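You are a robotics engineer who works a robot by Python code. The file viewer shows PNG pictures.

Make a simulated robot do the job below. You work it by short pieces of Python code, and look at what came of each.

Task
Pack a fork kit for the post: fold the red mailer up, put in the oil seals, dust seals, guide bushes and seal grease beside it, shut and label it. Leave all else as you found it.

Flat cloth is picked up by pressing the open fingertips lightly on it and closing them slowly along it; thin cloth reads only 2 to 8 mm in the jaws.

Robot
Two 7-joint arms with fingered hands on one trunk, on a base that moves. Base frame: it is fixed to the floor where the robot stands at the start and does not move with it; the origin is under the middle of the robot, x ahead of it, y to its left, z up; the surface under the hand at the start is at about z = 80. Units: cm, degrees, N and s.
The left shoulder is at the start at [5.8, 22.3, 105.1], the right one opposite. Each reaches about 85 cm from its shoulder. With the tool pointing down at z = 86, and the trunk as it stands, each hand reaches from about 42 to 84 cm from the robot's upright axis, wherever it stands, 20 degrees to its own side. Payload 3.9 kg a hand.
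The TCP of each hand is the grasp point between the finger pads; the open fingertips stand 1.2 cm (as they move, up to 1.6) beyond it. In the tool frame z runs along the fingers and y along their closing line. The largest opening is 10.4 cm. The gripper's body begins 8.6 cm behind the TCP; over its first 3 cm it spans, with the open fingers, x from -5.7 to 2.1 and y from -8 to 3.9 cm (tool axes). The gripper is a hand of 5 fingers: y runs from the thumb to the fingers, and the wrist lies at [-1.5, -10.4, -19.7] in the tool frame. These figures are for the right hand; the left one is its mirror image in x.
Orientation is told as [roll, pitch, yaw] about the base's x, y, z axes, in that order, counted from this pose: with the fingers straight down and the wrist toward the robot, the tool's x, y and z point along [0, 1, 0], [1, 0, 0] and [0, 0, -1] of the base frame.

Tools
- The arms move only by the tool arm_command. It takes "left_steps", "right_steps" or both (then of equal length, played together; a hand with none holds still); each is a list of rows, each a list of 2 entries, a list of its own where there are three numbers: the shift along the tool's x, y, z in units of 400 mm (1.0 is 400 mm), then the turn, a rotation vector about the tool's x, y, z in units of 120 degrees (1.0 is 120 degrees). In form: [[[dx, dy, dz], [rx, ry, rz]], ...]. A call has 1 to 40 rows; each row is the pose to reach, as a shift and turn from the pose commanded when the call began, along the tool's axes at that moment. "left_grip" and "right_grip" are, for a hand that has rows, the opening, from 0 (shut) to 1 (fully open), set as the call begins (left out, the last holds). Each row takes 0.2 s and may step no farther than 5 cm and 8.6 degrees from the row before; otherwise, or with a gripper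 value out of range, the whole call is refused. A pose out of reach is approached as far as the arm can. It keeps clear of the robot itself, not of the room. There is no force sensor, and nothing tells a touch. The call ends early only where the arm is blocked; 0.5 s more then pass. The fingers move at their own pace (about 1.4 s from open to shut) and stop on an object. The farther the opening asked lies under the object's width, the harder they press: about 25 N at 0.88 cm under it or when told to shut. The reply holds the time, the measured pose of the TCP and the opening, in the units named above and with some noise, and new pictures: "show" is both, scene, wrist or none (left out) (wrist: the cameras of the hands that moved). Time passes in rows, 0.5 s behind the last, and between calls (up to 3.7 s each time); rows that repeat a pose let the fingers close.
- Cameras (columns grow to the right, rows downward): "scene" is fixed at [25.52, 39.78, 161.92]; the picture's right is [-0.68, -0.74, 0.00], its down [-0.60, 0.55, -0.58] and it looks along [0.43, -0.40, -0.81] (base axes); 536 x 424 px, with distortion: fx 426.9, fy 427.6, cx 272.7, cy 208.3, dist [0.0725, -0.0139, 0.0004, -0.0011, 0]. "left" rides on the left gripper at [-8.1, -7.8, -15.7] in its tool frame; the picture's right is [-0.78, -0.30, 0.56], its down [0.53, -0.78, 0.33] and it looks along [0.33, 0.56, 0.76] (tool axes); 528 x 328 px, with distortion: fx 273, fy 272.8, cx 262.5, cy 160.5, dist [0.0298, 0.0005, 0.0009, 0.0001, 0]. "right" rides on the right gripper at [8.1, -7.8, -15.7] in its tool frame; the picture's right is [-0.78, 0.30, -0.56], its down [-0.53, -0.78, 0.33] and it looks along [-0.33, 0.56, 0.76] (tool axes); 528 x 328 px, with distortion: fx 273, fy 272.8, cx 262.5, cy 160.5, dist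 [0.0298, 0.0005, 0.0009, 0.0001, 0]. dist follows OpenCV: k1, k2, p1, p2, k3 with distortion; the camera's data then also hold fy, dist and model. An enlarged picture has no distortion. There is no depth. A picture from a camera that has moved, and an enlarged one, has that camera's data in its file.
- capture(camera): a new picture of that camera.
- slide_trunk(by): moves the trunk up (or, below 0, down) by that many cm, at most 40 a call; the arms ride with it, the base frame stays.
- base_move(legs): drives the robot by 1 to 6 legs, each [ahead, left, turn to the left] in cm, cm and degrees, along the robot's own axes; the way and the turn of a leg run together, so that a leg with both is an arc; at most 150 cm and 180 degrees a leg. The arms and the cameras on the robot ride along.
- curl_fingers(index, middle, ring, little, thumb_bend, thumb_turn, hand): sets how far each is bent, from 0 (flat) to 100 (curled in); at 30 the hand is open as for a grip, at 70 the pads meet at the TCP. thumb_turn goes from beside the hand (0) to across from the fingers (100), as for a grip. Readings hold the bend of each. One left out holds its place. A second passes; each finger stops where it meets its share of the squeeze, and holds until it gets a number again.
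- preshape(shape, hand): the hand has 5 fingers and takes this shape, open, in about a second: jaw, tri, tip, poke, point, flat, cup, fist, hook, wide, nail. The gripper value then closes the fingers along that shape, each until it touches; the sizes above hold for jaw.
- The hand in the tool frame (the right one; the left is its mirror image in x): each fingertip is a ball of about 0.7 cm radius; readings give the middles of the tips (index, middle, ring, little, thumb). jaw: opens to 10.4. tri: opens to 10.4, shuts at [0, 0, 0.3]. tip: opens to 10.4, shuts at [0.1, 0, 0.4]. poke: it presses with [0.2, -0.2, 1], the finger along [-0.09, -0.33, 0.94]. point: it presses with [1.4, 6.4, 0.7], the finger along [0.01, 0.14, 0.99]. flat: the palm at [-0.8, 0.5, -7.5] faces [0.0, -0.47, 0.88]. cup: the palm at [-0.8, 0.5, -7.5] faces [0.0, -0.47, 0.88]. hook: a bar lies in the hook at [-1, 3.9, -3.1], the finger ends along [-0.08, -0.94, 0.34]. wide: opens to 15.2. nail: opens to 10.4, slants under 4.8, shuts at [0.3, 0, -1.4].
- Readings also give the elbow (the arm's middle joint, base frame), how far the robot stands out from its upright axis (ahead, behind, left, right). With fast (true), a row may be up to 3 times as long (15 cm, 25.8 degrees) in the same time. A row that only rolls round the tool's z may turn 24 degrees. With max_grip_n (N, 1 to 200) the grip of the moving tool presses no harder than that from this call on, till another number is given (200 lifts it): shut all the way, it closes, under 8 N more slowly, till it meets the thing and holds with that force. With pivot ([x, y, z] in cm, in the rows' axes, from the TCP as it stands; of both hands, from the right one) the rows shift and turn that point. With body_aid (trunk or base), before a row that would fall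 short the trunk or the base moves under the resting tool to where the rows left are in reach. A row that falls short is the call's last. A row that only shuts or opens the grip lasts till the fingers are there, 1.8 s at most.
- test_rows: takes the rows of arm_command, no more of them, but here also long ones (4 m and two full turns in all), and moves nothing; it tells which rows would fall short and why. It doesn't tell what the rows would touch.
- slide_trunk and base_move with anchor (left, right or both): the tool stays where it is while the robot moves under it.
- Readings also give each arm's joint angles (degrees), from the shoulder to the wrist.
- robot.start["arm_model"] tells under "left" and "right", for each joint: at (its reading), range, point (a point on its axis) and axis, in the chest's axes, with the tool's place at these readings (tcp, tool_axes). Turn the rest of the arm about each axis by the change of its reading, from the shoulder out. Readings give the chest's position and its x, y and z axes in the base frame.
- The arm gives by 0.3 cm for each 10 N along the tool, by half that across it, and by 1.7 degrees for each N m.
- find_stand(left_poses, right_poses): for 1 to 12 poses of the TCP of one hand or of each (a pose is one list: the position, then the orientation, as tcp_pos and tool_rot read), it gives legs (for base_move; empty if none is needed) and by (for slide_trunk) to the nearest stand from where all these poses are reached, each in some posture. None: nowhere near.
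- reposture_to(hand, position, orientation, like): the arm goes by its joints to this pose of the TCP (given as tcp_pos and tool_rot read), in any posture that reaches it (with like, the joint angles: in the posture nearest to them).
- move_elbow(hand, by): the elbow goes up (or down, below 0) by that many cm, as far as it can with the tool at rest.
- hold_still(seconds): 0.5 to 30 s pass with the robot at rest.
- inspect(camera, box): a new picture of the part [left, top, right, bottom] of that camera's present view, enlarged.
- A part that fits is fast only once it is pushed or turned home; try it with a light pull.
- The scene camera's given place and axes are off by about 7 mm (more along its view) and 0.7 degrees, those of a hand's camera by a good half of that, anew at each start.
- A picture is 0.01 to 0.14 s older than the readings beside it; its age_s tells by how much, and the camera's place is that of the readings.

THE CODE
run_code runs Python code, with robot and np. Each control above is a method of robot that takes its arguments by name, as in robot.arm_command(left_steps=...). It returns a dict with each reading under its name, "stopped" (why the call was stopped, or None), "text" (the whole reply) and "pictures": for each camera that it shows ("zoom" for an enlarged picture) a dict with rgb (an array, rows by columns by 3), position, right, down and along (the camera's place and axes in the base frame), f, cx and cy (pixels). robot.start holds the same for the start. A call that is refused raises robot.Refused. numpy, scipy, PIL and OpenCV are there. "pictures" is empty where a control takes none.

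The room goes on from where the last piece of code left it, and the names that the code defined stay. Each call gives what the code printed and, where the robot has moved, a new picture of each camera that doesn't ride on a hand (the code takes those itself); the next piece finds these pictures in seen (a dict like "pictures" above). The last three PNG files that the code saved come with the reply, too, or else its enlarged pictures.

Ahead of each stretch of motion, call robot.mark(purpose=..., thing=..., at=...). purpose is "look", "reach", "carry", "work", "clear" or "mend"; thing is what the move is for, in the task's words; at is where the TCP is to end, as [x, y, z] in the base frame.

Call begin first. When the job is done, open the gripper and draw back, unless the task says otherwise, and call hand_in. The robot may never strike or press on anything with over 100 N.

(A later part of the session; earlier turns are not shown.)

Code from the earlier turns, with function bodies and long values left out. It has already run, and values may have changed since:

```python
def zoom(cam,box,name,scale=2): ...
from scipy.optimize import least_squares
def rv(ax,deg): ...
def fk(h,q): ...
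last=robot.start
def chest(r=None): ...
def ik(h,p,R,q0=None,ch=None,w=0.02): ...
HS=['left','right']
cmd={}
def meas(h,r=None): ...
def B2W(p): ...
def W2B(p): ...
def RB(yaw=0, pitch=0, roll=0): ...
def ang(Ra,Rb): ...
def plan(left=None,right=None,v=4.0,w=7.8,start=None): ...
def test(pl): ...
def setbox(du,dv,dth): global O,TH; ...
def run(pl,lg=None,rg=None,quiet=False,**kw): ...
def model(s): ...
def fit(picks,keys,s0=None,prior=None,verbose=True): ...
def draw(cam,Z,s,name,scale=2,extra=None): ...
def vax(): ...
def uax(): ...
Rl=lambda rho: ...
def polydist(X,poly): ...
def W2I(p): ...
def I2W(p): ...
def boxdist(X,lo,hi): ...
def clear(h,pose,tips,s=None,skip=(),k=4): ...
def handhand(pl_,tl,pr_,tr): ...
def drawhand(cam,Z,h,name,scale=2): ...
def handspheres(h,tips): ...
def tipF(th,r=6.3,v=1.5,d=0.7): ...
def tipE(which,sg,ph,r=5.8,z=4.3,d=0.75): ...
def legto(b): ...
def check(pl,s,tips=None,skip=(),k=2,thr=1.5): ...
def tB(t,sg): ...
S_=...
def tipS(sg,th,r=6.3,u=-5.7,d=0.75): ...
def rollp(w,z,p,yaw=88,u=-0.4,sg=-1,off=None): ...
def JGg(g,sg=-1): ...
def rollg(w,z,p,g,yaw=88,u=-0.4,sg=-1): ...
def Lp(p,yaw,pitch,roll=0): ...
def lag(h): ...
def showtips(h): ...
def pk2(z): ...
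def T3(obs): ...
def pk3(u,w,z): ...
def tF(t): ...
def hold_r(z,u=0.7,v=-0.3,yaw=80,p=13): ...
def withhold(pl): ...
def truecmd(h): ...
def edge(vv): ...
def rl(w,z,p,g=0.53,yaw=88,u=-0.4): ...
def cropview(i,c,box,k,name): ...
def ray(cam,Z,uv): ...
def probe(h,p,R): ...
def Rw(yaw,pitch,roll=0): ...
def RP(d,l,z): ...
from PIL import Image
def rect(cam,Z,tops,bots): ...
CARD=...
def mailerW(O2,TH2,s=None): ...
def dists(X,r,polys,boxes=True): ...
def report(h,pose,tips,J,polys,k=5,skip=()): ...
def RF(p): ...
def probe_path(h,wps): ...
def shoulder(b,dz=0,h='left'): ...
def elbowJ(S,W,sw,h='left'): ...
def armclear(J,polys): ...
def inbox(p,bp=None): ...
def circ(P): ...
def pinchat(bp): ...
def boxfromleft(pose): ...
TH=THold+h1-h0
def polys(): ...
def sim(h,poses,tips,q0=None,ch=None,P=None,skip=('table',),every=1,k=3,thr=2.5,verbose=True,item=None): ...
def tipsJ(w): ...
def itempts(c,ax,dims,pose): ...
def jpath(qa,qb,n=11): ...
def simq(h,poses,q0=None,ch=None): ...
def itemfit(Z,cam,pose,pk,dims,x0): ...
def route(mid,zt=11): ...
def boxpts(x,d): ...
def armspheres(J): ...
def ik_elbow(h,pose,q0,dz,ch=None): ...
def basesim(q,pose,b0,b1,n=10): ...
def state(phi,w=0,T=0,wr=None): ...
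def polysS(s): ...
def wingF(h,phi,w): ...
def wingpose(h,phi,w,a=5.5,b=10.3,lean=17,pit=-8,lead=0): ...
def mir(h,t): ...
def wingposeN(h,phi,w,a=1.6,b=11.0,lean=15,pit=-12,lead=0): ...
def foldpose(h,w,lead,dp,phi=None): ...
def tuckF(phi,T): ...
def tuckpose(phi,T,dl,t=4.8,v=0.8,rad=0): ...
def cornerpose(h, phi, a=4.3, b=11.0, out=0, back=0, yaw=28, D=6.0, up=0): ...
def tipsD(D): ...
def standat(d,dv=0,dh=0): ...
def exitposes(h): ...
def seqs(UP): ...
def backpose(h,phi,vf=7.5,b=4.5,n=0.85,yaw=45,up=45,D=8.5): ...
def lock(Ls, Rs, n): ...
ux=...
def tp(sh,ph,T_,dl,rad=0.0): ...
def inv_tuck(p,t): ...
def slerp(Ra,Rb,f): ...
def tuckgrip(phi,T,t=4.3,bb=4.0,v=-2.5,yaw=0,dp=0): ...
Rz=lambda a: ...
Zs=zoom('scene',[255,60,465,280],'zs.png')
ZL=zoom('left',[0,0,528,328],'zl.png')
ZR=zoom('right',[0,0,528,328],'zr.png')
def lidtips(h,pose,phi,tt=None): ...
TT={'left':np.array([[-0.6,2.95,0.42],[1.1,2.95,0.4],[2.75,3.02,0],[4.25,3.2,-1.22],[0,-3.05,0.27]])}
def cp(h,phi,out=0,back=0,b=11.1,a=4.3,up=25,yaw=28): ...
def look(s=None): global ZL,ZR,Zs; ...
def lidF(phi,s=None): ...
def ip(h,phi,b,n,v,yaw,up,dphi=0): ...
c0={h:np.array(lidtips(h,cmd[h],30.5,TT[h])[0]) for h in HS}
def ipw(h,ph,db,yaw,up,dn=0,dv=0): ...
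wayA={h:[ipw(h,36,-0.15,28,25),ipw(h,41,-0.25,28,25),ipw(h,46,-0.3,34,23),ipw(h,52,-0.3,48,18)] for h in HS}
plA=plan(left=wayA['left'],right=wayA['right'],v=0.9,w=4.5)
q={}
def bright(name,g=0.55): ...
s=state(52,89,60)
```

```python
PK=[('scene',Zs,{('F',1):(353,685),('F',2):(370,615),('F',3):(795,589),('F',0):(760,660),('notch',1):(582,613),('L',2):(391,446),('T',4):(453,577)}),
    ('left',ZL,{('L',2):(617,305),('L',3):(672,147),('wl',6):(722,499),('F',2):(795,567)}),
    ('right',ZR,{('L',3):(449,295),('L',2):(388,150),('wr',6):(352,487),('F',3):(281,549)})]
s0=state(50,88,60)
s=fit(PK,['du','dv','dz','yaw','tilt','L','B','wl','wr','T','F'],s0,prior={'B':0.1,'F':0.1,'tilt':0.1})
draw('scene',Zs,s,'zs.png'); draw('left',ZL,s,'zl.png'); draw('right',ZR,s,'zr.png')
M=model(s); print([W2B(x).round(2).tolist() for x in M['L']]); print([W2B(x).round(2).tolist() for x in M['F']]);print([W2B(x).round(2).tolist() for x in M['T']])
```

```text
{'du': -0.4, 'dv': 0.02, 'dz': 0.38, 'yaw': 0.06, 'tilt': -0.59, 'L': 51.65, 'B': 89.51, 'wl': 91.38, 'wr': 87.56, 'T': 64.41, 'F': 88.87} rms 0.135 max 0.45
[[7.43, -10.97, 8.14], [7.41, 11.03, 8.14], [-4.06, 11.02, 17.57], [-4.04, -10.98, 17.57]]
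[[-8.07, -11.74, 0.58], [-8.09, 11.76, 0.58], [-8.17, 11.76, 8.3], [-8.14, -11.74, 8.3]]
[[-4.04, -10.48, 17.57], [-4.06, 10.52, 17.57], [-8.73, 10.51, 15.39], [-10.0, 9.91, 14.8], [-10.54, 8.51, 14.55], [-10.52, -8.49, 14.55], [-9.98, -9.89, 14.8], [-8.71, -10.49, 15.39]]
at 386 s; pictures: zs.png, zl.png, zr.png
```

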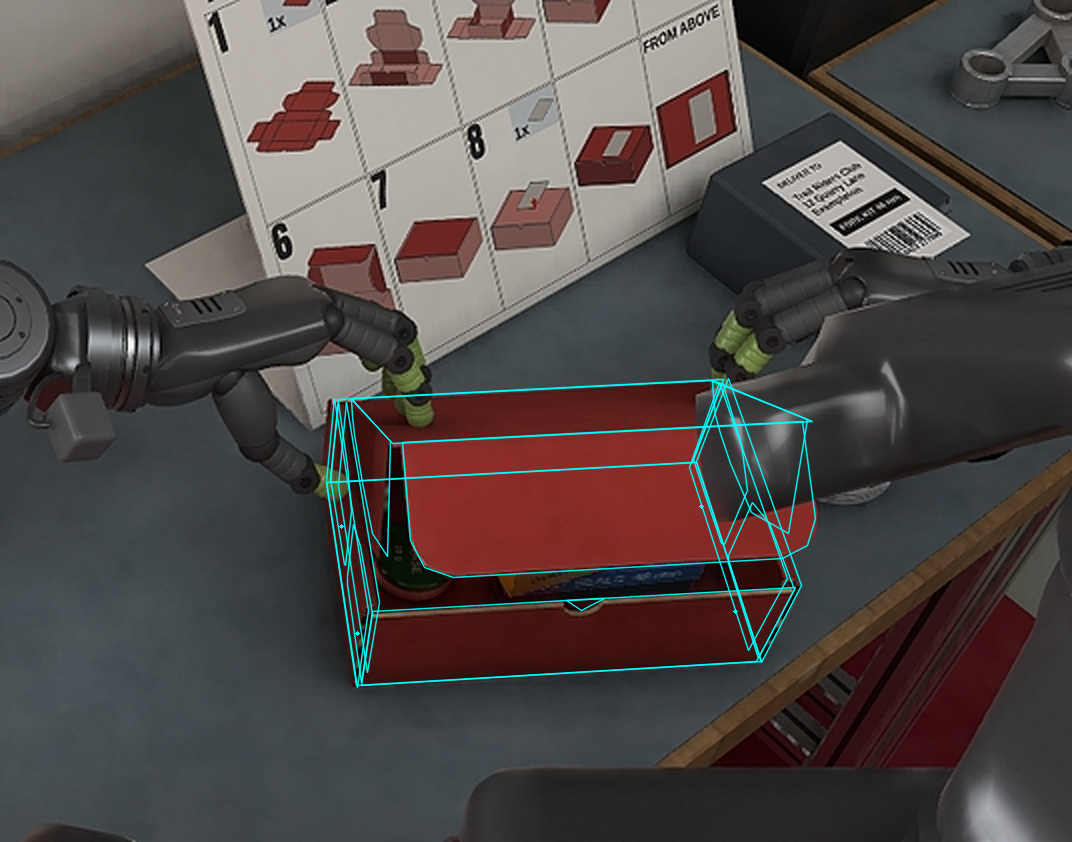

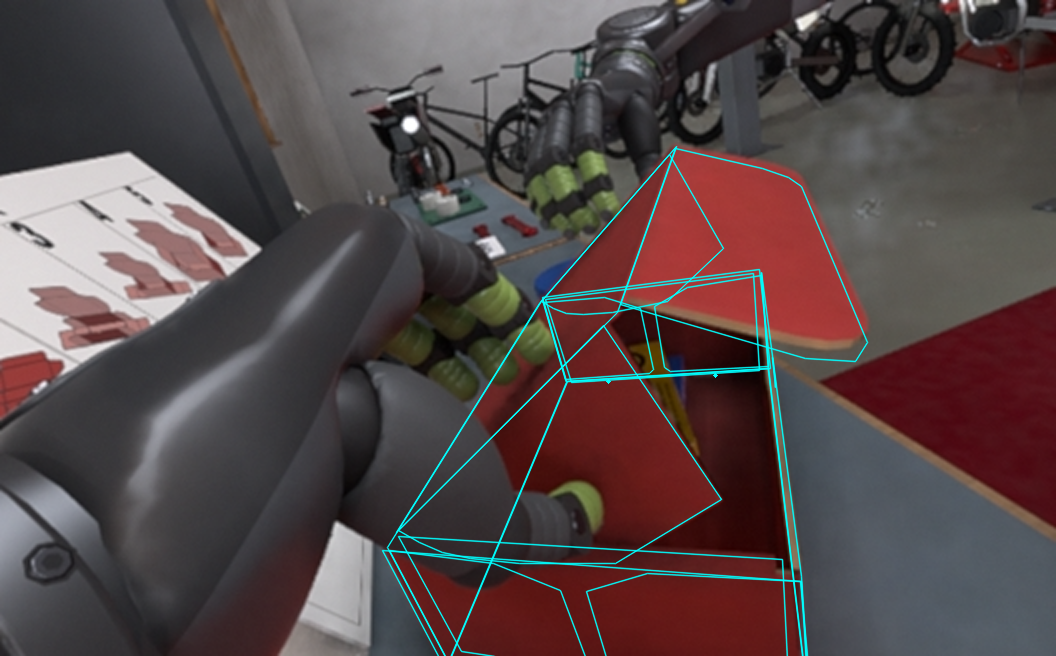

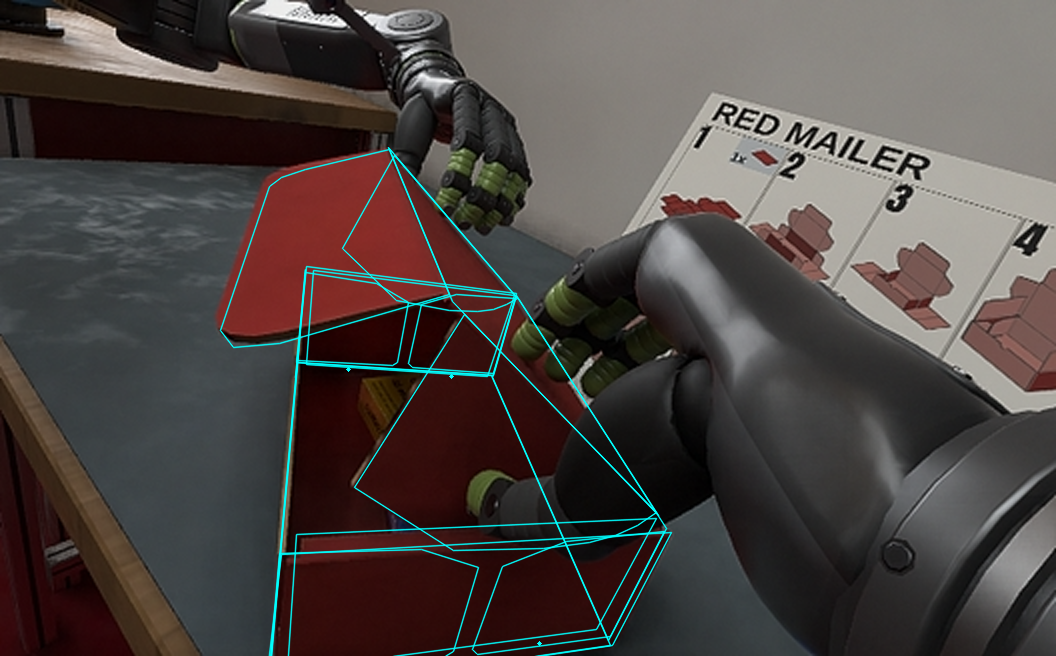

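```python
setbox(-0.35,0.0,0.06); S_['B']=89.3; S_['dz']=0.27; S_['F']=88.8
def lidF(phi,s=None):
    s=s or S_; Bq=np.radians(s['B']); o=B2W([7.68+7.72*np.cos(Bq),0,0.12+s['dz']+7.72*np.sin(Bq)]); Q=rv([0,0,1],TH); f=np.radians(phi)
    return o,Q@[-np.sin(f),0,np.cos(f)],Q@[np.cos(f),0,np.sin(f)],Q@[0,1.,0]
for h in HS: print(h,lidtips(h,meas(h),50.6)[0],lidtips(h,cmd[h],50.6,TT[h])[0])
def TD(D): 
    T_=TT['right'].copy(); T_[:4,1]+=(D-6)/2; T_[4,1]-=(D-6)/2; return T_
def thumbpose(phi,T,t,nn,pitch,D,v=0.0,yaw=4):
    o,et,nt,ev=tuckF(phi,T); R=RB(yaw,pitch,0)
    return (o+t*et+nn*nt+v*ev-R@TD(D)[4],R)
def solvepitch(phi,T,t,D,nf=0.8,nn=0.85):
    f=lambda x: lidtips_raw(thumbpose(phi,T,t,nn,x[0],D),phi,TD(D))[0,1]-nf
    return least_squares(f,[10]).x[0]
def lidtips_raw(pose,phi,tt):
    o,eb,en,ev=lidF(phi); X=tt@pose[1].T+pose[0]-o; return np.c_[X@eb,X@en,X@ev]
print(np.round(RB(0,10,0)[:,2]@np.c_[ux,np.cross([0,0,1],ux),[0,0,1]],2) if not callable(ux) else 'uxfn')
D1=7.5
for ph,T_,t in ((51,63,4.7),(51.5,75,4.65),(52,88,4.6)):
    pi=solvepitch(ph,T_,t,D1); print(ph,T_,pi,lidtips_raw(thumbpose(ph,T_,t,0.85,pi,D1),ph,TD(D1)).round(1).tolist())
pi2=solvepitch(52,88,4.6,D1)
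preT=thumbpose(50.6,63,4.8,2.2,pi2-8,D1)
pR,RR=cmd['right']; o,eb,en,ev=lidF(50.6); print(W2B(pR),W2B(preT[0]),ang(RR,preT[1]))
wayB=[(pR+2.5*en-0.6*ev,slerp(RR,preT[1],0.12)),(B2W([-2.2,-9.5,20.0]),slerp(RR,preT[1],0.45)),(B2W([-4.2,-3.5,19.8]),slerp(RR,preT[1],0.85)),preT]
plB=plan(right=wayB,v=2.5,w=7.5); print(len(plB['right']),test(plB)['text'][:22])
qB=sim('right',plB['right'],lambda i:TD(min(D1,6+1.5*(i+1))),P=polysS(state(50.6,88,63)),thr=2.0)
print([handhand(cmd['left'],TT['left'],p_,TD(D1)) for p_ in plB['right'][-3:]])
```

```text
box [ 54.83 -15.37  80.  ] -38.332413402523215
left [10.45, 0.34, 8.56] [10.4, 0.3, 8.55]
right [9.9, 0.5, -8.61] [10.32, 0.47, -8.49]
[ 0.17  0.   -0.98]
51 63 0.3524344037995505 [[11.9, 0.8, 1.1], [11.8, 0.9, -0.6], [11.9, 1.3, -2.2], [12.5, 2.4, -3.7], [17.7, -3.8, 0.0]]
51.5 75 5.572121800053461 [[11.4, 0.8, 1.1], [11.3, 0.9, -0.6], [11.5, 1.3, -2.2], [12.1, 2.4, -3.7], [16.9, -4.3, -0.0]]
52 88 9.237228195463805 [[10.7, 0.8, 1.1], [10.6, 0.9, -0.6], [10.8, 1.3, -2.2], [11.5, 2.3, -3.7], [15.9, -4.6, -0.0]]
[ -0.5  -11.07  13.54] [-5.2   0.26 17.98] 75.87702742300264
right hand would fall short: row 6, 7, 8, 9, 10, 11 (row 6: joint 3, 7 at its end (1 is at the shoulder); short by 1.7 cm and 10.0 degrees; another posture of the arm reaches the last pose; with body_aid the robot looks for a place from which the rows are in reach)
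right fingertips at the last pose, as now bent (base frame): [[53.7, -13.2, 97.5], [52.8, -14.6, 97.5], [51.9, -16.0, 97.9], [51.2, -17.3, 99.1], [48.5, -10.3, 97.4]]
11 right hand would fall 
0 [ 48.1 -24.6  94.4] e0.0 [98, 57, -97, 103, -22, 41, 126] elb [  5. -40. 107.] {'m_L:index3': 1.3}
2 [ 48.  -24.3  97.8] e0.0 [120, 58, -114, 113, -37, 27, 155] elb [  4. -39. 114.] {'m_L:thumb3': 1.7, 'm_wr:thumb3': 1.7}
3 [ 47.4 -22.7  99.4] e0.0 [145, 51, -137, 121, -31, 16, 161] elb [  4. -36. 123.] {'m_L:thumb3': 0.8, 'm_wr:thumb3': 1.0, 'm_T:thumb3': 1.3}
4 [ 47.2 -21.2 100. ] e0.6 [157, 41, -147, 125, -30, 9, 172] elb [  6. -32. 129.] {'m_T:thumb3': 1.1, 'm_L:thumb3': 1.2, 'm_wr:thumb3': 1.8}
5 [ 47.5 -19.8 100. ] e3.5 [158, 33, -147, 123, -22, 9, 172] elb [  9. -30. 131.] {'m_T:thumb3': 1.4}
6 [ 48.2 -18.2  99.9] e6.1 [162, 22, -147, 123, -10, 6, 172] elb [ 12. -26. 135.] {'m_T:thumb3': 1.8}
8 [ 49.8 -14.4  99.5] e0.0 [158, 16, -126, 127, 86, -42, 98] elb [ 16. -24. 135.] {}
9 [ 50.5 -12.8  98.5] e0.0 [158, 9, -124, 124, 90, -46, 102] elb [ 19. -21. 135.] {'m_L:index3': 1.2, 'm_T:index3': 1.6}
10 [ 50.9 -11.9  98. ] e0.0 [158, 6, -123, 123, 92, -48, 104] elb [ 21. -20. 135.] {'m_L:index3': 0.6, 'm_T:thumb3': 1.2}
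[('index2', 'index3', 8.4), ('index2', 'index3', 6.8), ('index2', 'index2', 5.9)]
at 386 s; pictures: scene
```

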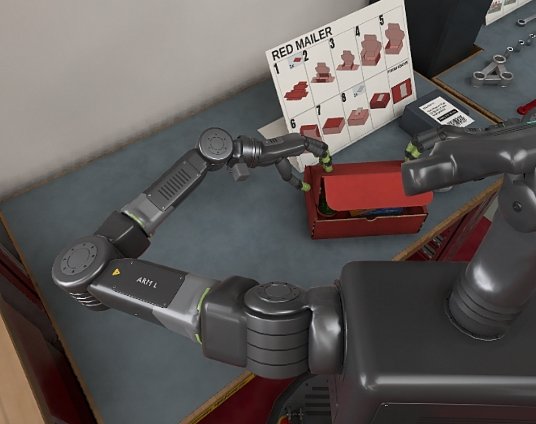

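```python
qn=np.array(last['right_joint angles'],float)
cpos,cR=chest()
def fkW(h,q):
    a,b,J=fk(h,q); return cR@a+cpos, cR@b
for yaw in (4,15,25):
    tgt=thumbpose(50.6,63,4.8,2.2,4,D1,yaw=yaw,v=-0.5)
    q=np.array([100,20,-77,121,64,-103,91.])
    for _ in range(3): q,e,J=ik('right',*tgt,q)
    print('yaw',yaw,q.round(0),e,J[3].round(0))
    for f in np.linspace(0,1,7):
        p,R=fkW('right',qn+(q-qn)*f); print('   ',round(f,2),W2B(p).round(1),'z',(rv([0,0,1],-TH)@R[:,2]).round(2),'y',(rv([0,0,1],-TH)@R[:,1]).round(2),round(ang(R,RR)),round(ang(R,tgt[1])))
```

```text
yaw 4 [ 107.   17.  -78.  125.   65. -103.   95.] 1.1358070479325348e-07 [ 27. -34. 113.]
    0.0 [ -0.4 -11.1  13.1] z [-0.19  0.64 -0.75] y [0.42 0.74 0.53] 0 75
    0.17 [ 4.9 -3.8 20.8] z [ 0.02  0.8  -0.6 ] y [0.54 0.5  0.68] 19 72
    0.33 [ 8.2  0.8 25.7] z [ 0.19  0.83 -0.52] y [0.67 0.28 0.69] 33 66
    0.5 [ 9.   3.7 26.7] z [ 0.28  0.77 -0.57] y [0.81 0.13 0.58] 45 57
    0.67 [ 6.8  5.  24.3] z [ 0.28  0.63 -0.73] y [0.91 0.06 0.41] 54 42
    0.83 [ 1.6  3.9 20.6] z [ 0.19  0.38 -0.91] y [0.97 0.05 0.22] 63 23
    1.0 [-5.2 -0.2 18.2] z [ 0.07  0.   -1.  ] y [1.   0.07 0.07] 75 0
yaw 15 [103.  19. -75. 126.  63. -98.  83.] 5.929392848457853e-13 [ 26. -35. 111.]
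    0.0 [ -0.4 -11.1  13.1] z [-0.19  0.64 -0.75] y [0.42 0.74 0.53] 0 66
    0.17 [ 4.6 -4.  20.6] z [ 0.03  0.79 -0.61] y [0.51 0.51 0.69] 18 65
    0.33 [ 7.8  0.5 25.6] z [ 0.21  0.82 -0.53] y [0.62 0.31 0.72] 32 62
    0.5 [ 8.7  3.3 26.7] z [ 0.3   0.76 -0.58] y [0.75 0.18 0.63] 42 54
    0.67 [ 6.6  4.8 24.6] z [ 0.3   0.62 -0.73] y [0.87 0.15 0.48] 49 41
    0.83 [ 1.5  4.1 20.9] z [ 0.2   0.38 -0.91] y [0.94 0.19 0.28] 56 23
    1.0 [-5.3  0.5 18.2] z [ 0.07  0.02 -1.  ] y [0.96 0.26 0.07] 66 0
yaw 25 [101.  21. -73. 126.  64. -92.  73.] 2.051796658469147e-12 [ 25. -36. 110.]
    0.0 [ -0.4 -11.1  13.1] z [-0.19  0.64 -0.75] y [0.42 0.74 0.53] 0 59
    0.17 [ 4.4 -4.2 20.6] z [ 0.04  0.79 -0.61] y [0.48 0.52 0.7 ] 18 60
    0.33 [ 7.4  0.2 25.5] z [ 0.21  0.82 -0.54] y [0.58 0.34 0.74] 31 58
    0.5 [ 8.3  3.  26.8] z [ 0.31  0.75 -0.58] y [0.7  0.23 0.67] 39 52
    0.67 [ 6.2  4.6 24.8] z [ 0.3   0.61 -0.73] y [0.82 0.23 0.53] 44 40
    0.83 [ 1.2  4.3 21.2] z [ 0.19  0.38 -0.91] y [0.9  0.31 0.32] 49 22
    1.0 [-5.6  1.1 18.2] z [ 0.06  0.03 -1.  ] y [0.9  0.42 0.07] 59 0
at 386 s; pictures: none, as the robot has not moved
```

```python
def revpose(phi,T,t,nn,pitch,D,v=-3.0,yaw=170,roll=0):
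    # index tip on the tuck's face, thumb toward the hinge
    o,et,nt,ev=tuckF(phi,T); R=rv(ev,-pitch)@RB(yaw,0,0)@rv([0,1,0],roll)
    return (o+t*et+nn*nt+v*ev-R@TD(D)[0],R)
for yaw in (180,165,150,130):
    q=qn.copy(); print('yaw',yaw)
    for ph,T_,pi in ((50.6,63,0),(52,88,9),(56,106,22),(66,103,30)):
        po=revpose(ph,T_,4.6,0.85,pi,7.5 if T_<100 else 6.5,yaw=yaw)
        if pi==0:
            for f in np.linspace(0,1,8): q,e,J=ik('right',pR*(1-f)+po[0]*f,slerp(RR,po[1],f),q)
        for _ in range(2): q,e,J=ik('right',*po,q)
        print('  ',ph,T_,'e%.1f'%e,q.round(0).astype(int).tolist(),J[3].round(0),lidtips_raw(po,ph,TD(7.5 if T_<100 else 6.5))[4].round(1))
```

```text
yaw 180
   50.6 63 e0.0 [118, 7, -103, 75, -35, 103, 63] [ 30. -30. 118.] [12.   1.2 -2.4]
   52 88 e0.0 [119, 9, -104, 83, -42, 95, 65] [ 29. -30. 119.] [10.9  1.  -2.4]
   56 106 e0.0 [123, 12, -105, 95, -51, 84, 71] [ 27. -31. 121.] [10.9  0.8 -2.4]
   66 103 e0.0 [125, 12, -107, 105, -59, 75, 79] [ 27. -31. 122.] [10.9  0.7 -2.4]
yaw 165
   50.6 63 e0.0 [111, 14, -93, 79, -41, 100, 81] [ 28. -33. 115.] [12.1  1.1 -4.4]
   52 88 e0.0 [112, 16, -94, 87, -48, 93, 82] [ 27. -34. 115.] [10.9  0.9 -4.4]
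   56 106 e0.0 [114, 19, -95, 99, -59, 83, 87] [ 25. -34. 116.] [10.9  0.8 -4.1]
   66 103 e0.0 [115, 21, -97, 109, -68, 76, 93] [ 24. -35. 117.] [11.   0.6 -4.1]
yaw 150
   50.6 63 e0.0 [112, 20, -94, 85, -40, 91, 92] [ 25. -35. 115.] [12.5  0.7 -6.2]
   52 88 e0.0 [113, 22, -95, 92, -47, 84, 92] [ 24. -35. 116.] [11.3  0.5 -6.2]
   56 106 e0.0 [115, 25, -97, 104, -58, 74, 97] [ 22. -36. 117.] [11.2  0.3 -5.7]
   66 103 e0.0 [116, 27, -99, 114, -69, 66, 104] [ 21. -36. 117.] [11.3  0.2 -5.7]
yaw 130
   50.6 63 e0.0 [115, 29, -97, 95, -40, 77, 108] [ 20. -37. 116.] [13.7 -0.2 -8.4]
   52 88 e0.0 [116, 31, -98, 102, -48, 70, 108] [ 19. -37. 116.] [12.4 -0.6 -8.4]
   56 106 e0.0 [118, 33, -100, 112, -61, 60, 113] [ 18. -37. 117.] [11.9 -0.7 -7.6]
   66 103 e0.0 [119, 35, -104, 121, -74, 52, 121] [ 17. -38. 117.] [12.  -0.8 -7.6]
at 386 s; pictures: none, as the robot has not moved
```

```python
YW=176
def solvepitch2(phi,T,t,D,nf=0.55,nn=0.65,v=-3.0):
    f=lambda x: lidtips_raw(revpose(phi,T,t,nn,x[0],D,v=v,yaw=YW),phi,TD(D))[4,1]-nf
    return least_squares(f,[10]).x[0]
vI=-2.5
pi2=solvepitch2(51,88,4.6,D1); print(pi2)
preT=revpose(50.6,63,4.9,2.0,pi2-5,D1,v=vI-0.3,yaw=YW)
print(W2B(preT[0]),ang(RR,preT[1]),lidtips_raw(preT,50.6,TD(D1)).round(1).tolist())
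wayB=[(pR+2.6*en-0.5*ev,slerp(RR,preT[1],0.10)),(B2W([-1.0,-9.8,19.3]),slerp(RR,preT[1],0.38)),(B2W([-3.8,-5.5,20.0]),slerp(RR,preT[1],0.78)),preT]
wayC=[revpose(50.6,66,4.85,0.65,pi2-5,D1,v=vI,yaw=YW),revpose(50.8,77,4.7,0.65,pi2-3,D1,v=vI,yaw=YW),revpose(51,88,4.6,0.65,pi2,D1,v=vI,yaw=YW)]
plB=plan(right=wayB,v=2.5,w=7.8); plC=plan(right=wayC,v=0.9,w=4,start={'right':preT})
plBC={'right':plB['right']+plC['right']}
print(len(plB['right']),len(plC['right']),test(plBC)['text'][:22])
qB=sim('right',plB['right'],lambda i:TD(min(D1,6+1.5*(i+1))),P=polysS(state(50.6,88,63)),thr=2.0)
for p_ in plC['right']: print(lidtips_raw(p_,51,TD(D1))[[0,4]].round(2).tolist())
print([handhand(cmd['left'],TT['left'],p_,TD(D1)) for p_ in plBC['right'][-9::2]])
print(report('right',plC['right'][-1],TD(D1),None,polysS(state(51,88,88)),6))
```

```text
2.778978192770005
[-5.25 -2.46 17.68] 111.38360486895742 [[18.9, -3.5, -2.8], [18.8, -3.4, -1.1], [19.0, -3.0, 0.5], [19.8, -2.1, 2.1], [13.0, 1.2, -2.7]]
every row is in reach
right fingertips at the last pose, as now bent (base frame): [[48.3, -13.4, 94.3], [49.3, -12.1, 94.3], [50.4, -10.8, 94.7], [51.2, -9.6, 95.9], [53.0, -17.0, 94.7]]
15 4 every row is in reach

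0 [ 48.  -24.4  94.3] e0.0 [95, 55, -95, 98, -19, 48, 120] elb [  7. -40. 107.] {'m_L:index3': 1.0}
4 [ 48.  -23.1  98.9] e0.0 [101, 41, -91, 82, -21, 77, 109] elb [ 15. -39. 109.] {}
5 [ 48.  -22.2  99.4] e0.0 [103, 37, -91, 80, -22, 83, 105] elb [ 17. -39. 110.] {'m_L:thumb3': 1.9, 'm_wr:thumb3': 1.9}
6 [ 48.  -21.4  99.6] e0.0 [104, 33, -90, 77, -24, 88, 102] elb [ 19. -38. 111.] {'m_L:thumb3': 1.7, 'm_wr:thumb3': 1.7}
7 [ 48.1 -20.4  99.7] e0.0 [105, 29, -90, 76, -26, 92, 98] elb [ 21. -38. 111.] {'m_L:thumb3': 1.8, 'm_wr:thumb3': 1.8}
8 [ 48.2 -19.5  99.9] e0.0 [106, 26, -90, 74, -27, 96, 94] elb [ 23. -37. 112.] {}
11 [ 48.6 -16.4  99.7] e0.0 [112, 15, -95, 74, -30, 103, 80] elb [ 27. -33. 116.] {'m_L:thumb3': 1.9}
12 [ 48.9 -15.3  98.8] e0.0 [115, 12, -100, 74, -31, 103, 73] elb [ 29. -32. 117.] {'m_L:thumb3': 1.2, 'm_T:thumb3': 1.8}
13 [ 49.1 -14.5  98.1] e0.0 [117, 9, -101, 75, -32, 103, 69] elb [ 29. -31. 118.] {'m_L:thumb3': 0.6, 'm_T:thumb3': 1.4}
14 [ 49.2 -14.   97.7] e0.0 [117, 8, -102, 76, -33, 103, 68] elb [ 30. -30. 118.] {'m_L:thumb3': 0.3, 'm_T:middle3': 1.1}
[[18.37, -3.61, -2.67], [12.43, 1.01, -2.59]]
[[17.41, -4.06, -2.5], [11.48, 0.57, -2.42]]
[[16.24, -4.47, -2.5], [10.56, 0.47, -2.42]]
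[[15.66, -4.57, -2.5], [10.15, 0.55, -2.42]]
[('index2', 'little3', 10.1), ('index2', 'little3', 10.0), ('index2', 'thumb3', 9.6), ('index1', 'palm', 8.3), ('index2', 'palm', 7.5)]
{'m_L:thumb3': -0.4, 'm_T:middle3': -0.3, 'm_F:index3': 5.5, 'm_wr:thumb3': 7.6, 'm_wl:little3': 8.5, 'm_B:thumb3': 9.2}
at 386 s; pictures: scene
```

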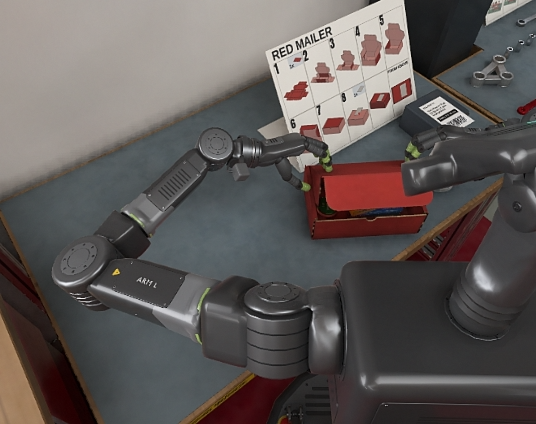

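```python
preT=revpose(50.6,63,4.9,2.0,pi2+1,D1,v=vI-0.3,yaw=YW)
wayB=[(pR+2.6*en-0.5*ev,slerp(RR,preT[1],0.10)),(B2W([-1.0,-9.8,19.3]),slerp(RR,preT[1],0.38)),(B2W([-3.8,-5.5,20.0]),slerp(RR,preT[1],0.78)),preT]
wayC=[revpose(50.6,66,4.85,0.65,pi2+2,D1,v=vI,yaw=YW),revpose(50.7,77,4.7,0.65,pi2+3,D1,v=vI,yaw=YW),revpose(50.8,88,4.55,0.65,pi2+2,D1,v=vI,yaw=YW)]
plB=plan(right=wayB,v=2.5,w=7.8); plC=plan(right=wayC,v=0.9,w=4,start={'right':preT})
plBC={'right':plB['right']+plC['right']}
for p_ in plC['right']: print(lidtips_raw(p_,50.8,TD(D1))[[0,4]].round(2).tolist())
t=test(plBC)['text']
if t.startswith('every row'):
    robot.mark(purpose='work',thing='red mailer: push the tuck flap in',at=[float(x) for x in plBC['right'][-1][0]])
    r=run(plBC,rg=(D1-1.5)/10.4)
    s=state(50.8,89,88); look(s)
    for h in HS: print(h,lidtips(h,meas(h),50.8))
```

```text
[[18.45, -3.62, -2.69], [13.07, 1.64, -2.61]]
[[17.67, -4.0, -2.54], [12.34, 1.32, -2.46]]
[[16.83, -4.32, -2.49], [11.59, 1.07, -2.42]]
[[16.02, -4.49, -2.5], [10.75, 0.88, -2.42]]
[[15.66, -4.52, -2.5], [10.35, 0.81, -2.42]]
every row is in reach
right fingertips at the last pose, as now bent (base frame): [[48.3, -13.4, 94.4], [49.3, -12.1, 94.4], [50.5, -10.9, 94.8], [51.2, -9.6, 96.0], [53.0, -17.0, 95.0]]
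right [ 50.82 -14.77  95.06] [ -0.4   4.8 137.5] err [ 0.11  0.1  -0.17] open 6.09 q [108.  10. -92.  78. -49. 103.  73.]
left [[10.47, 0.36, 8.61], [8.86, 0.74, 8.9], [7.49, 1.58, 9.42], [6.38, 2.91, 10.31], [9.81, -3.36, 13.01]]
right [[15.48, -4.64, -2.39], [15.55, -4.71, -0.67], [15.71, -4.25, 1.13], [16.61, -3.31, 2.49], [10.18, 0.64, -2.38]]
at 390 s; pictures: scene, zs.png, zl.png, zr.png
```

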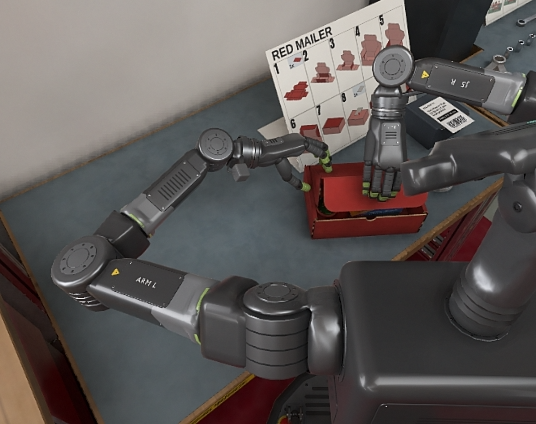

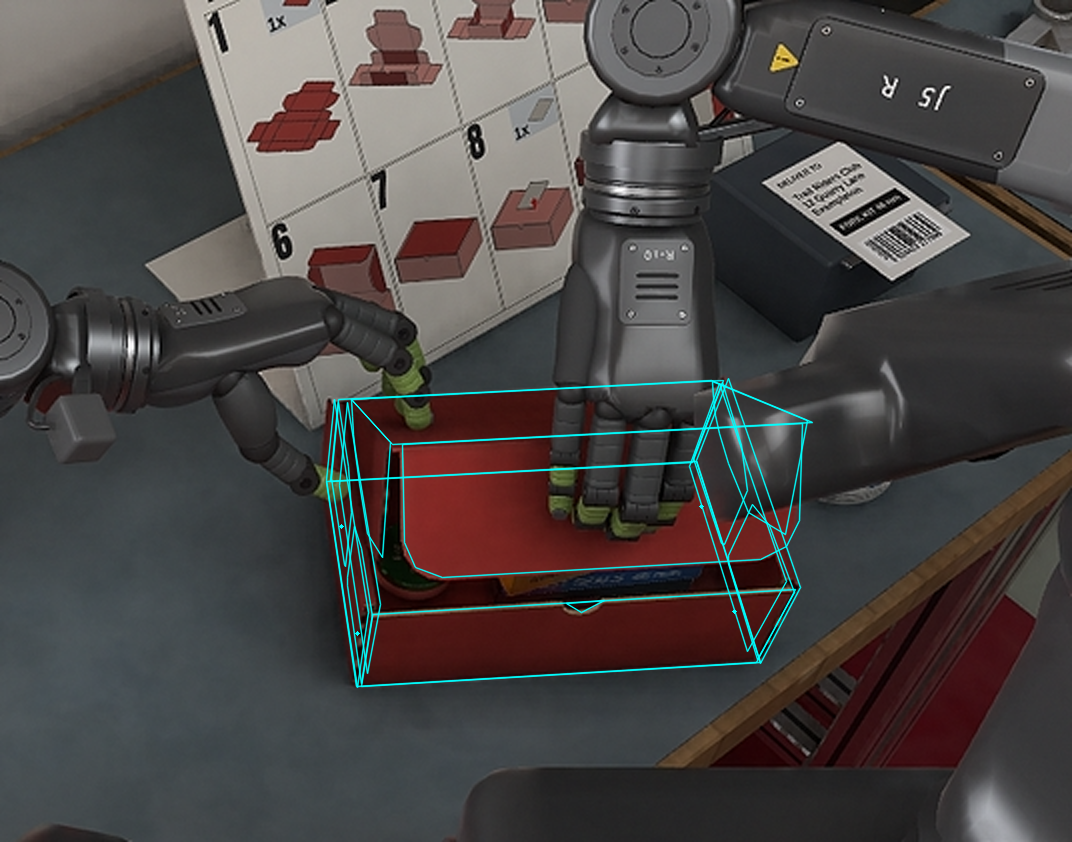

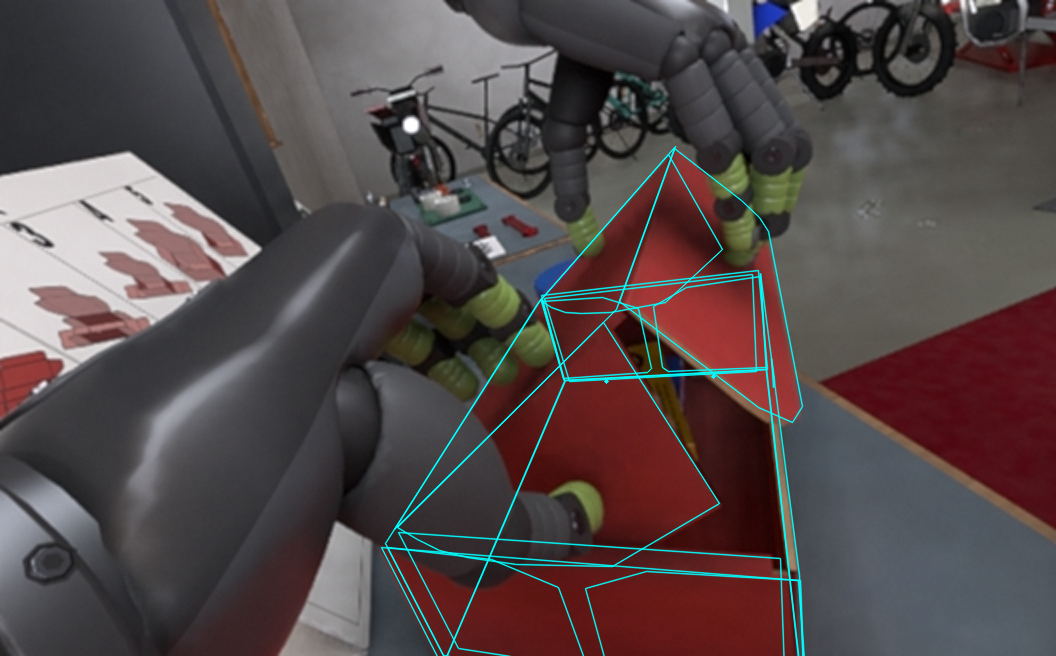

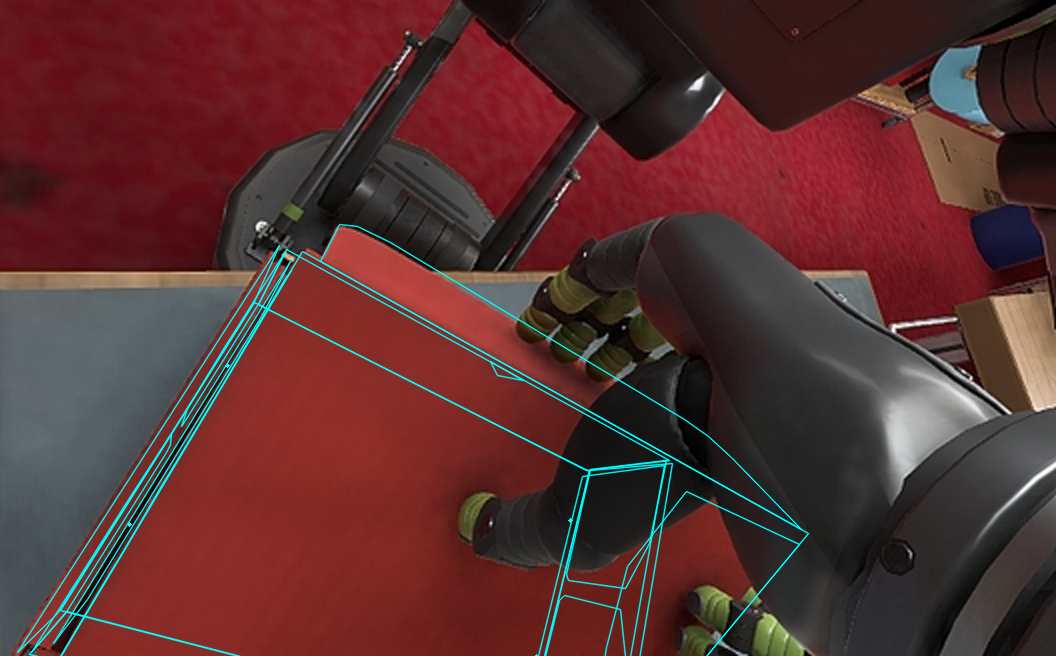

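```python
cL=np.array(lidtips(  'left',cmd['left'],50.8,TT['left'])[0])
def leftat(ph,yaw=None,up=None,dn=0):
    f=np.clip((ph-50.8)/12,0,1)
    return ip('left',ph,cL[0],cL[1]+dn,cL[2],48+9*f if yaw is None else yaw,18-3*f if up is None else up,dphi=1.2*(1-f))
print(ang(leftat(50.8)[1],cmd['left'][1]),leftat(50.8)[0]-cmd['left'][0])
def pinchsolve(ph,T_,t,bth,nth=0.6):
    f=lambda x: lidtips_raw(revpose(ph,T_,t,0.65,x[0],x[1],v=vI,yaw=YW),ph,TD(x[1]))[4,:2]-[bth,nth]
    return least_squares(f,[10,7]).x
x=pinchsolve(55,107,4.5,10.2); print(x)
pi3,D2=x
mid=revpose(52.5,98,4.5,0.65,(pi2+2+pi3)/2+1.5,D2,v=vI,yaw=YW)
end=revpose(55,107,4.5,0.65,pi3,D2,v=vI,yaw=YW)
plD=plan(right=[mid,end],left=[leftat(52.5),leftat(55)],v=0.6,w=4)
print(len(plD['right']),test(plD)['text'][:22])
for p_ in [cmd['right']]+plD['right']: print(W2B(p_[0]).round(2),[W2B(p_[0]+p_[1]@TD(D2)[i]).round(2)[[0,2]].tolist() for i in (0,4)])
for ph in (55,58,61,64,67):
    o,et,nt,ev=tuckF(ph,107); print(ph,'tip',W2B(o+7.15*et).round(2),'finger',W2B(o+4.5*et+0.65*nt).round(2))
print([W2B(x).round(2).tolist() for x in model(state(55,89,107))['F']])
```

```text
0.060000000000005875 [-0.  0.  0.]
[15.83  6.42]
every row is in reach
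left fingertips at the last pose, as now bent (base frame): [[59.8, -8.3, 94.4], [61.2, -9.1, 93.9], [62.7, -9.7, 93.7], [64.6, -10.1, 94.2], [61.5, -3.7, 91.3]]
right fingertips at the last pose, as now bent (base frame): [[47.9, -13.1, 92.2], [48.9, -11.7, 92.2], [50.1, -10.4, 92.7], [50.7, -9.1, 93.8], [53.6, -17.5, 94.4]]
4 every row is in reach

[-3.53 -2.16 15.23] [[-6.68, 14.54], [-0.27, 15.23]]
[-3.67 -2.14 15.07] [[-6.79, 14.26], [-0.41, 15.2]]
[-3.75 -2.12 14.67] [[-6.8, 13.63], [-0.5, 15.04]]
[-3.6  -2.12 14.12] [[-6.59, 12.92], [-0.38, 14.68]]
[-3.44 -2.12 13.82] [[-6.4, 12.55], [-0.24, 14.45]]
55 tip [-6.6  -0.    9.83] finger [-6.4  -0.   12.55]
58 tip [-6.67  0.    9.07] finger [-6.61  0.   11.8 ]
61 tip [-6.7   0.    8.32] finger [-6.79  0.   11.04]
64 tip [-6.69  0.    7.56] finger [-6.92  0.   10.28]
67 tip [-6.64  0.    6.8 ] finger [-7.01  0.    9.5 ]
[[-7.68, -11.75, 0.39], [-7.68, 11.75, 0.39], [-7.84, 11.75, 8.11], [-7.84, -11.75, 8.11]]
at 390 s; pictures: scene
```

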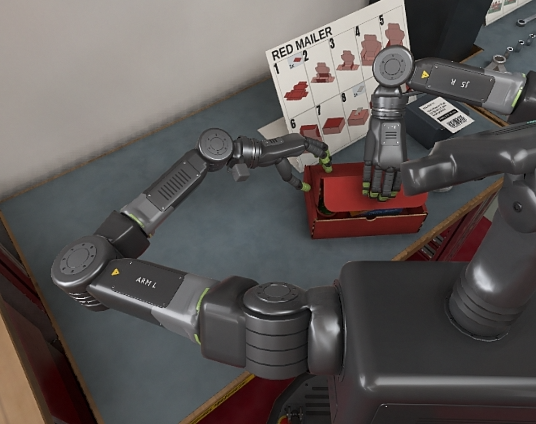

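```python
pi3,D2=pinchsolve(56,105,4.5,10.2); print(pi3,D2)
mid=revpose(53,97,4.5,0.65,(pi2+2+pi3)/2+1.5,D2,v=vI,yaw=YW)
end=revpose(56,105,4.5,0.65,pi3,D2,v=vI,yaw=YW)
plD=plan(right=[mid,end],left=[leftat(53),leftat(56)],v=0.6,w=4)
robot.mark(purpose='work',thing='red mailer: push the tuck flap in',at=[float(x) for x in end[0]])
r=run(plD,rg=(D2-0.1-1.5)/10.4)
s=state(56,89,105); look(s)
for h in HS: print(h,lidtips(h,meas(h),56))
```

```text
15.885839750704346 6.535913264995103
left [61.11 -5.93 93.09] [ -23.2  -31.2 -105. ] err [ 0.13 -0.01  0.28] open 4.48 q [ 60.  65. -53. 110. 135. -49. -42.]
right [ 50.66 -14.8   93.6 ] [ -1.   15.7 137.6] err [-0.02 -0.   -0.06] open 5.16 q [111.  13. -94.  89. -56.  93.  76.]
left [[10.5, 0.61, 8.73], [8.85, 0.98, 9.0], [7.45, 1.82, 9.44], [6.29, 3.19, 10.21], [9.83, -2.79, 13.41]]
right [[14.35, -4.65, -2.53], [14.4, -4.61, -0.85], [14.43, -4.19, 0.81], [15.25, -3.22, 2.3], [10.23, 0.42, -2.33]]
at 392 s; pictures: scene, zs.png, zl.png, zr.png
```

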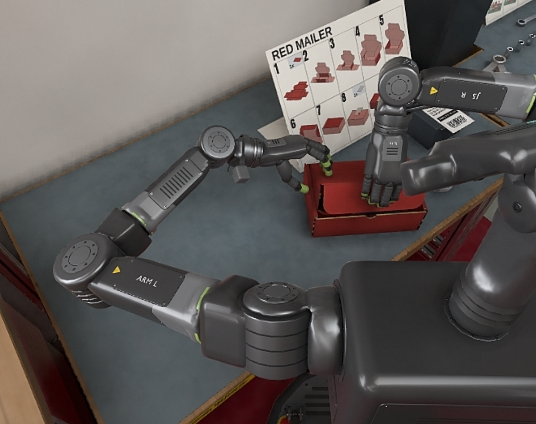

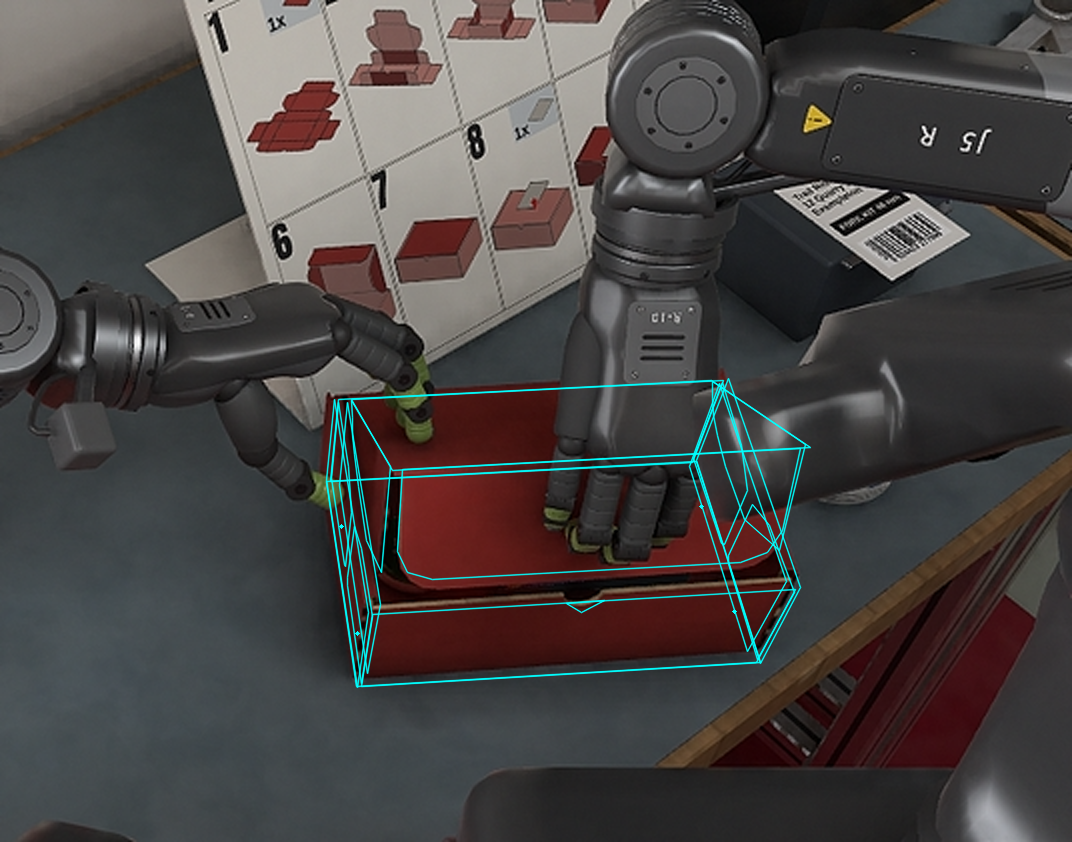

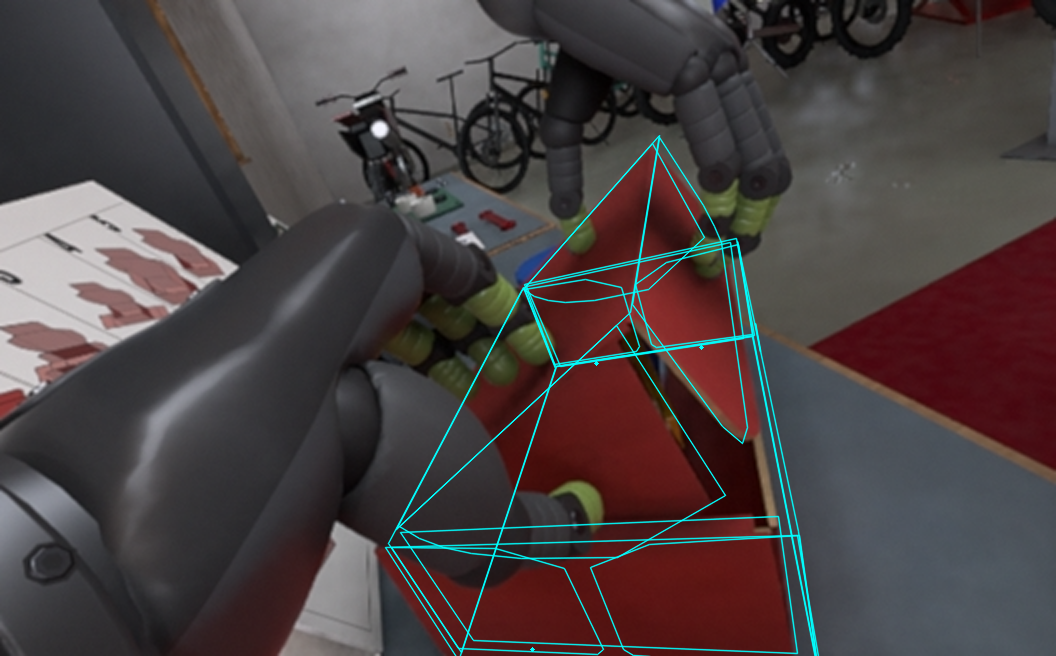

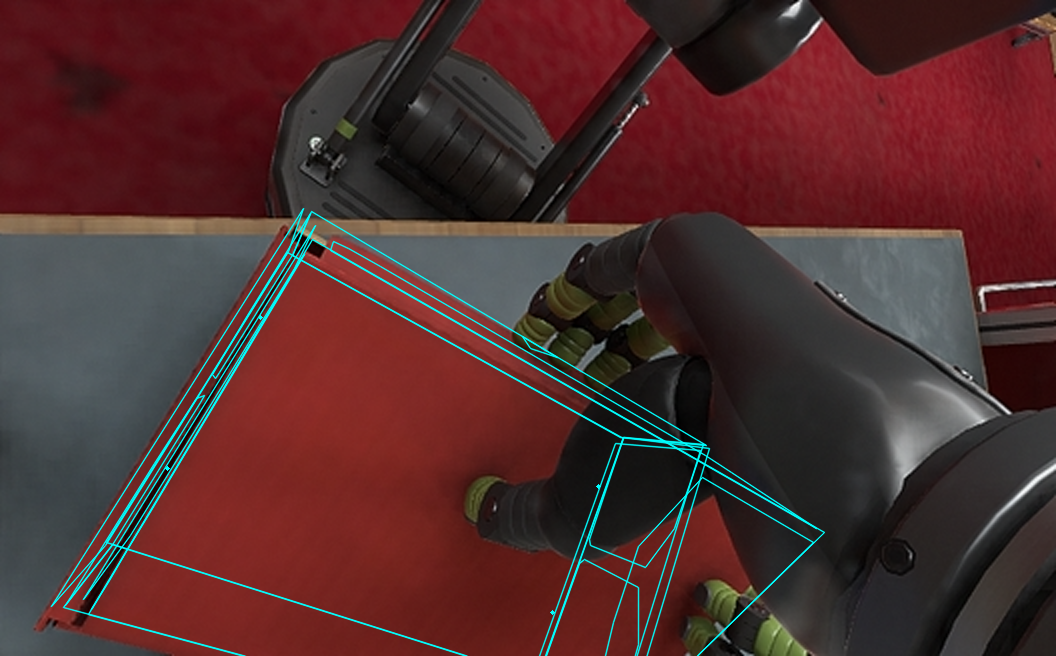

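```python
Zs=zoom('scene',[300,150,430,250],'zs.png'); ZL=zoom('left',[270,40,450,328],'zl.png'); ZR=zoom('right',[0,90,300,328],'zr.png')
```

```text
at 392 s; pictures: zs.png, zl.png, zr.png
```

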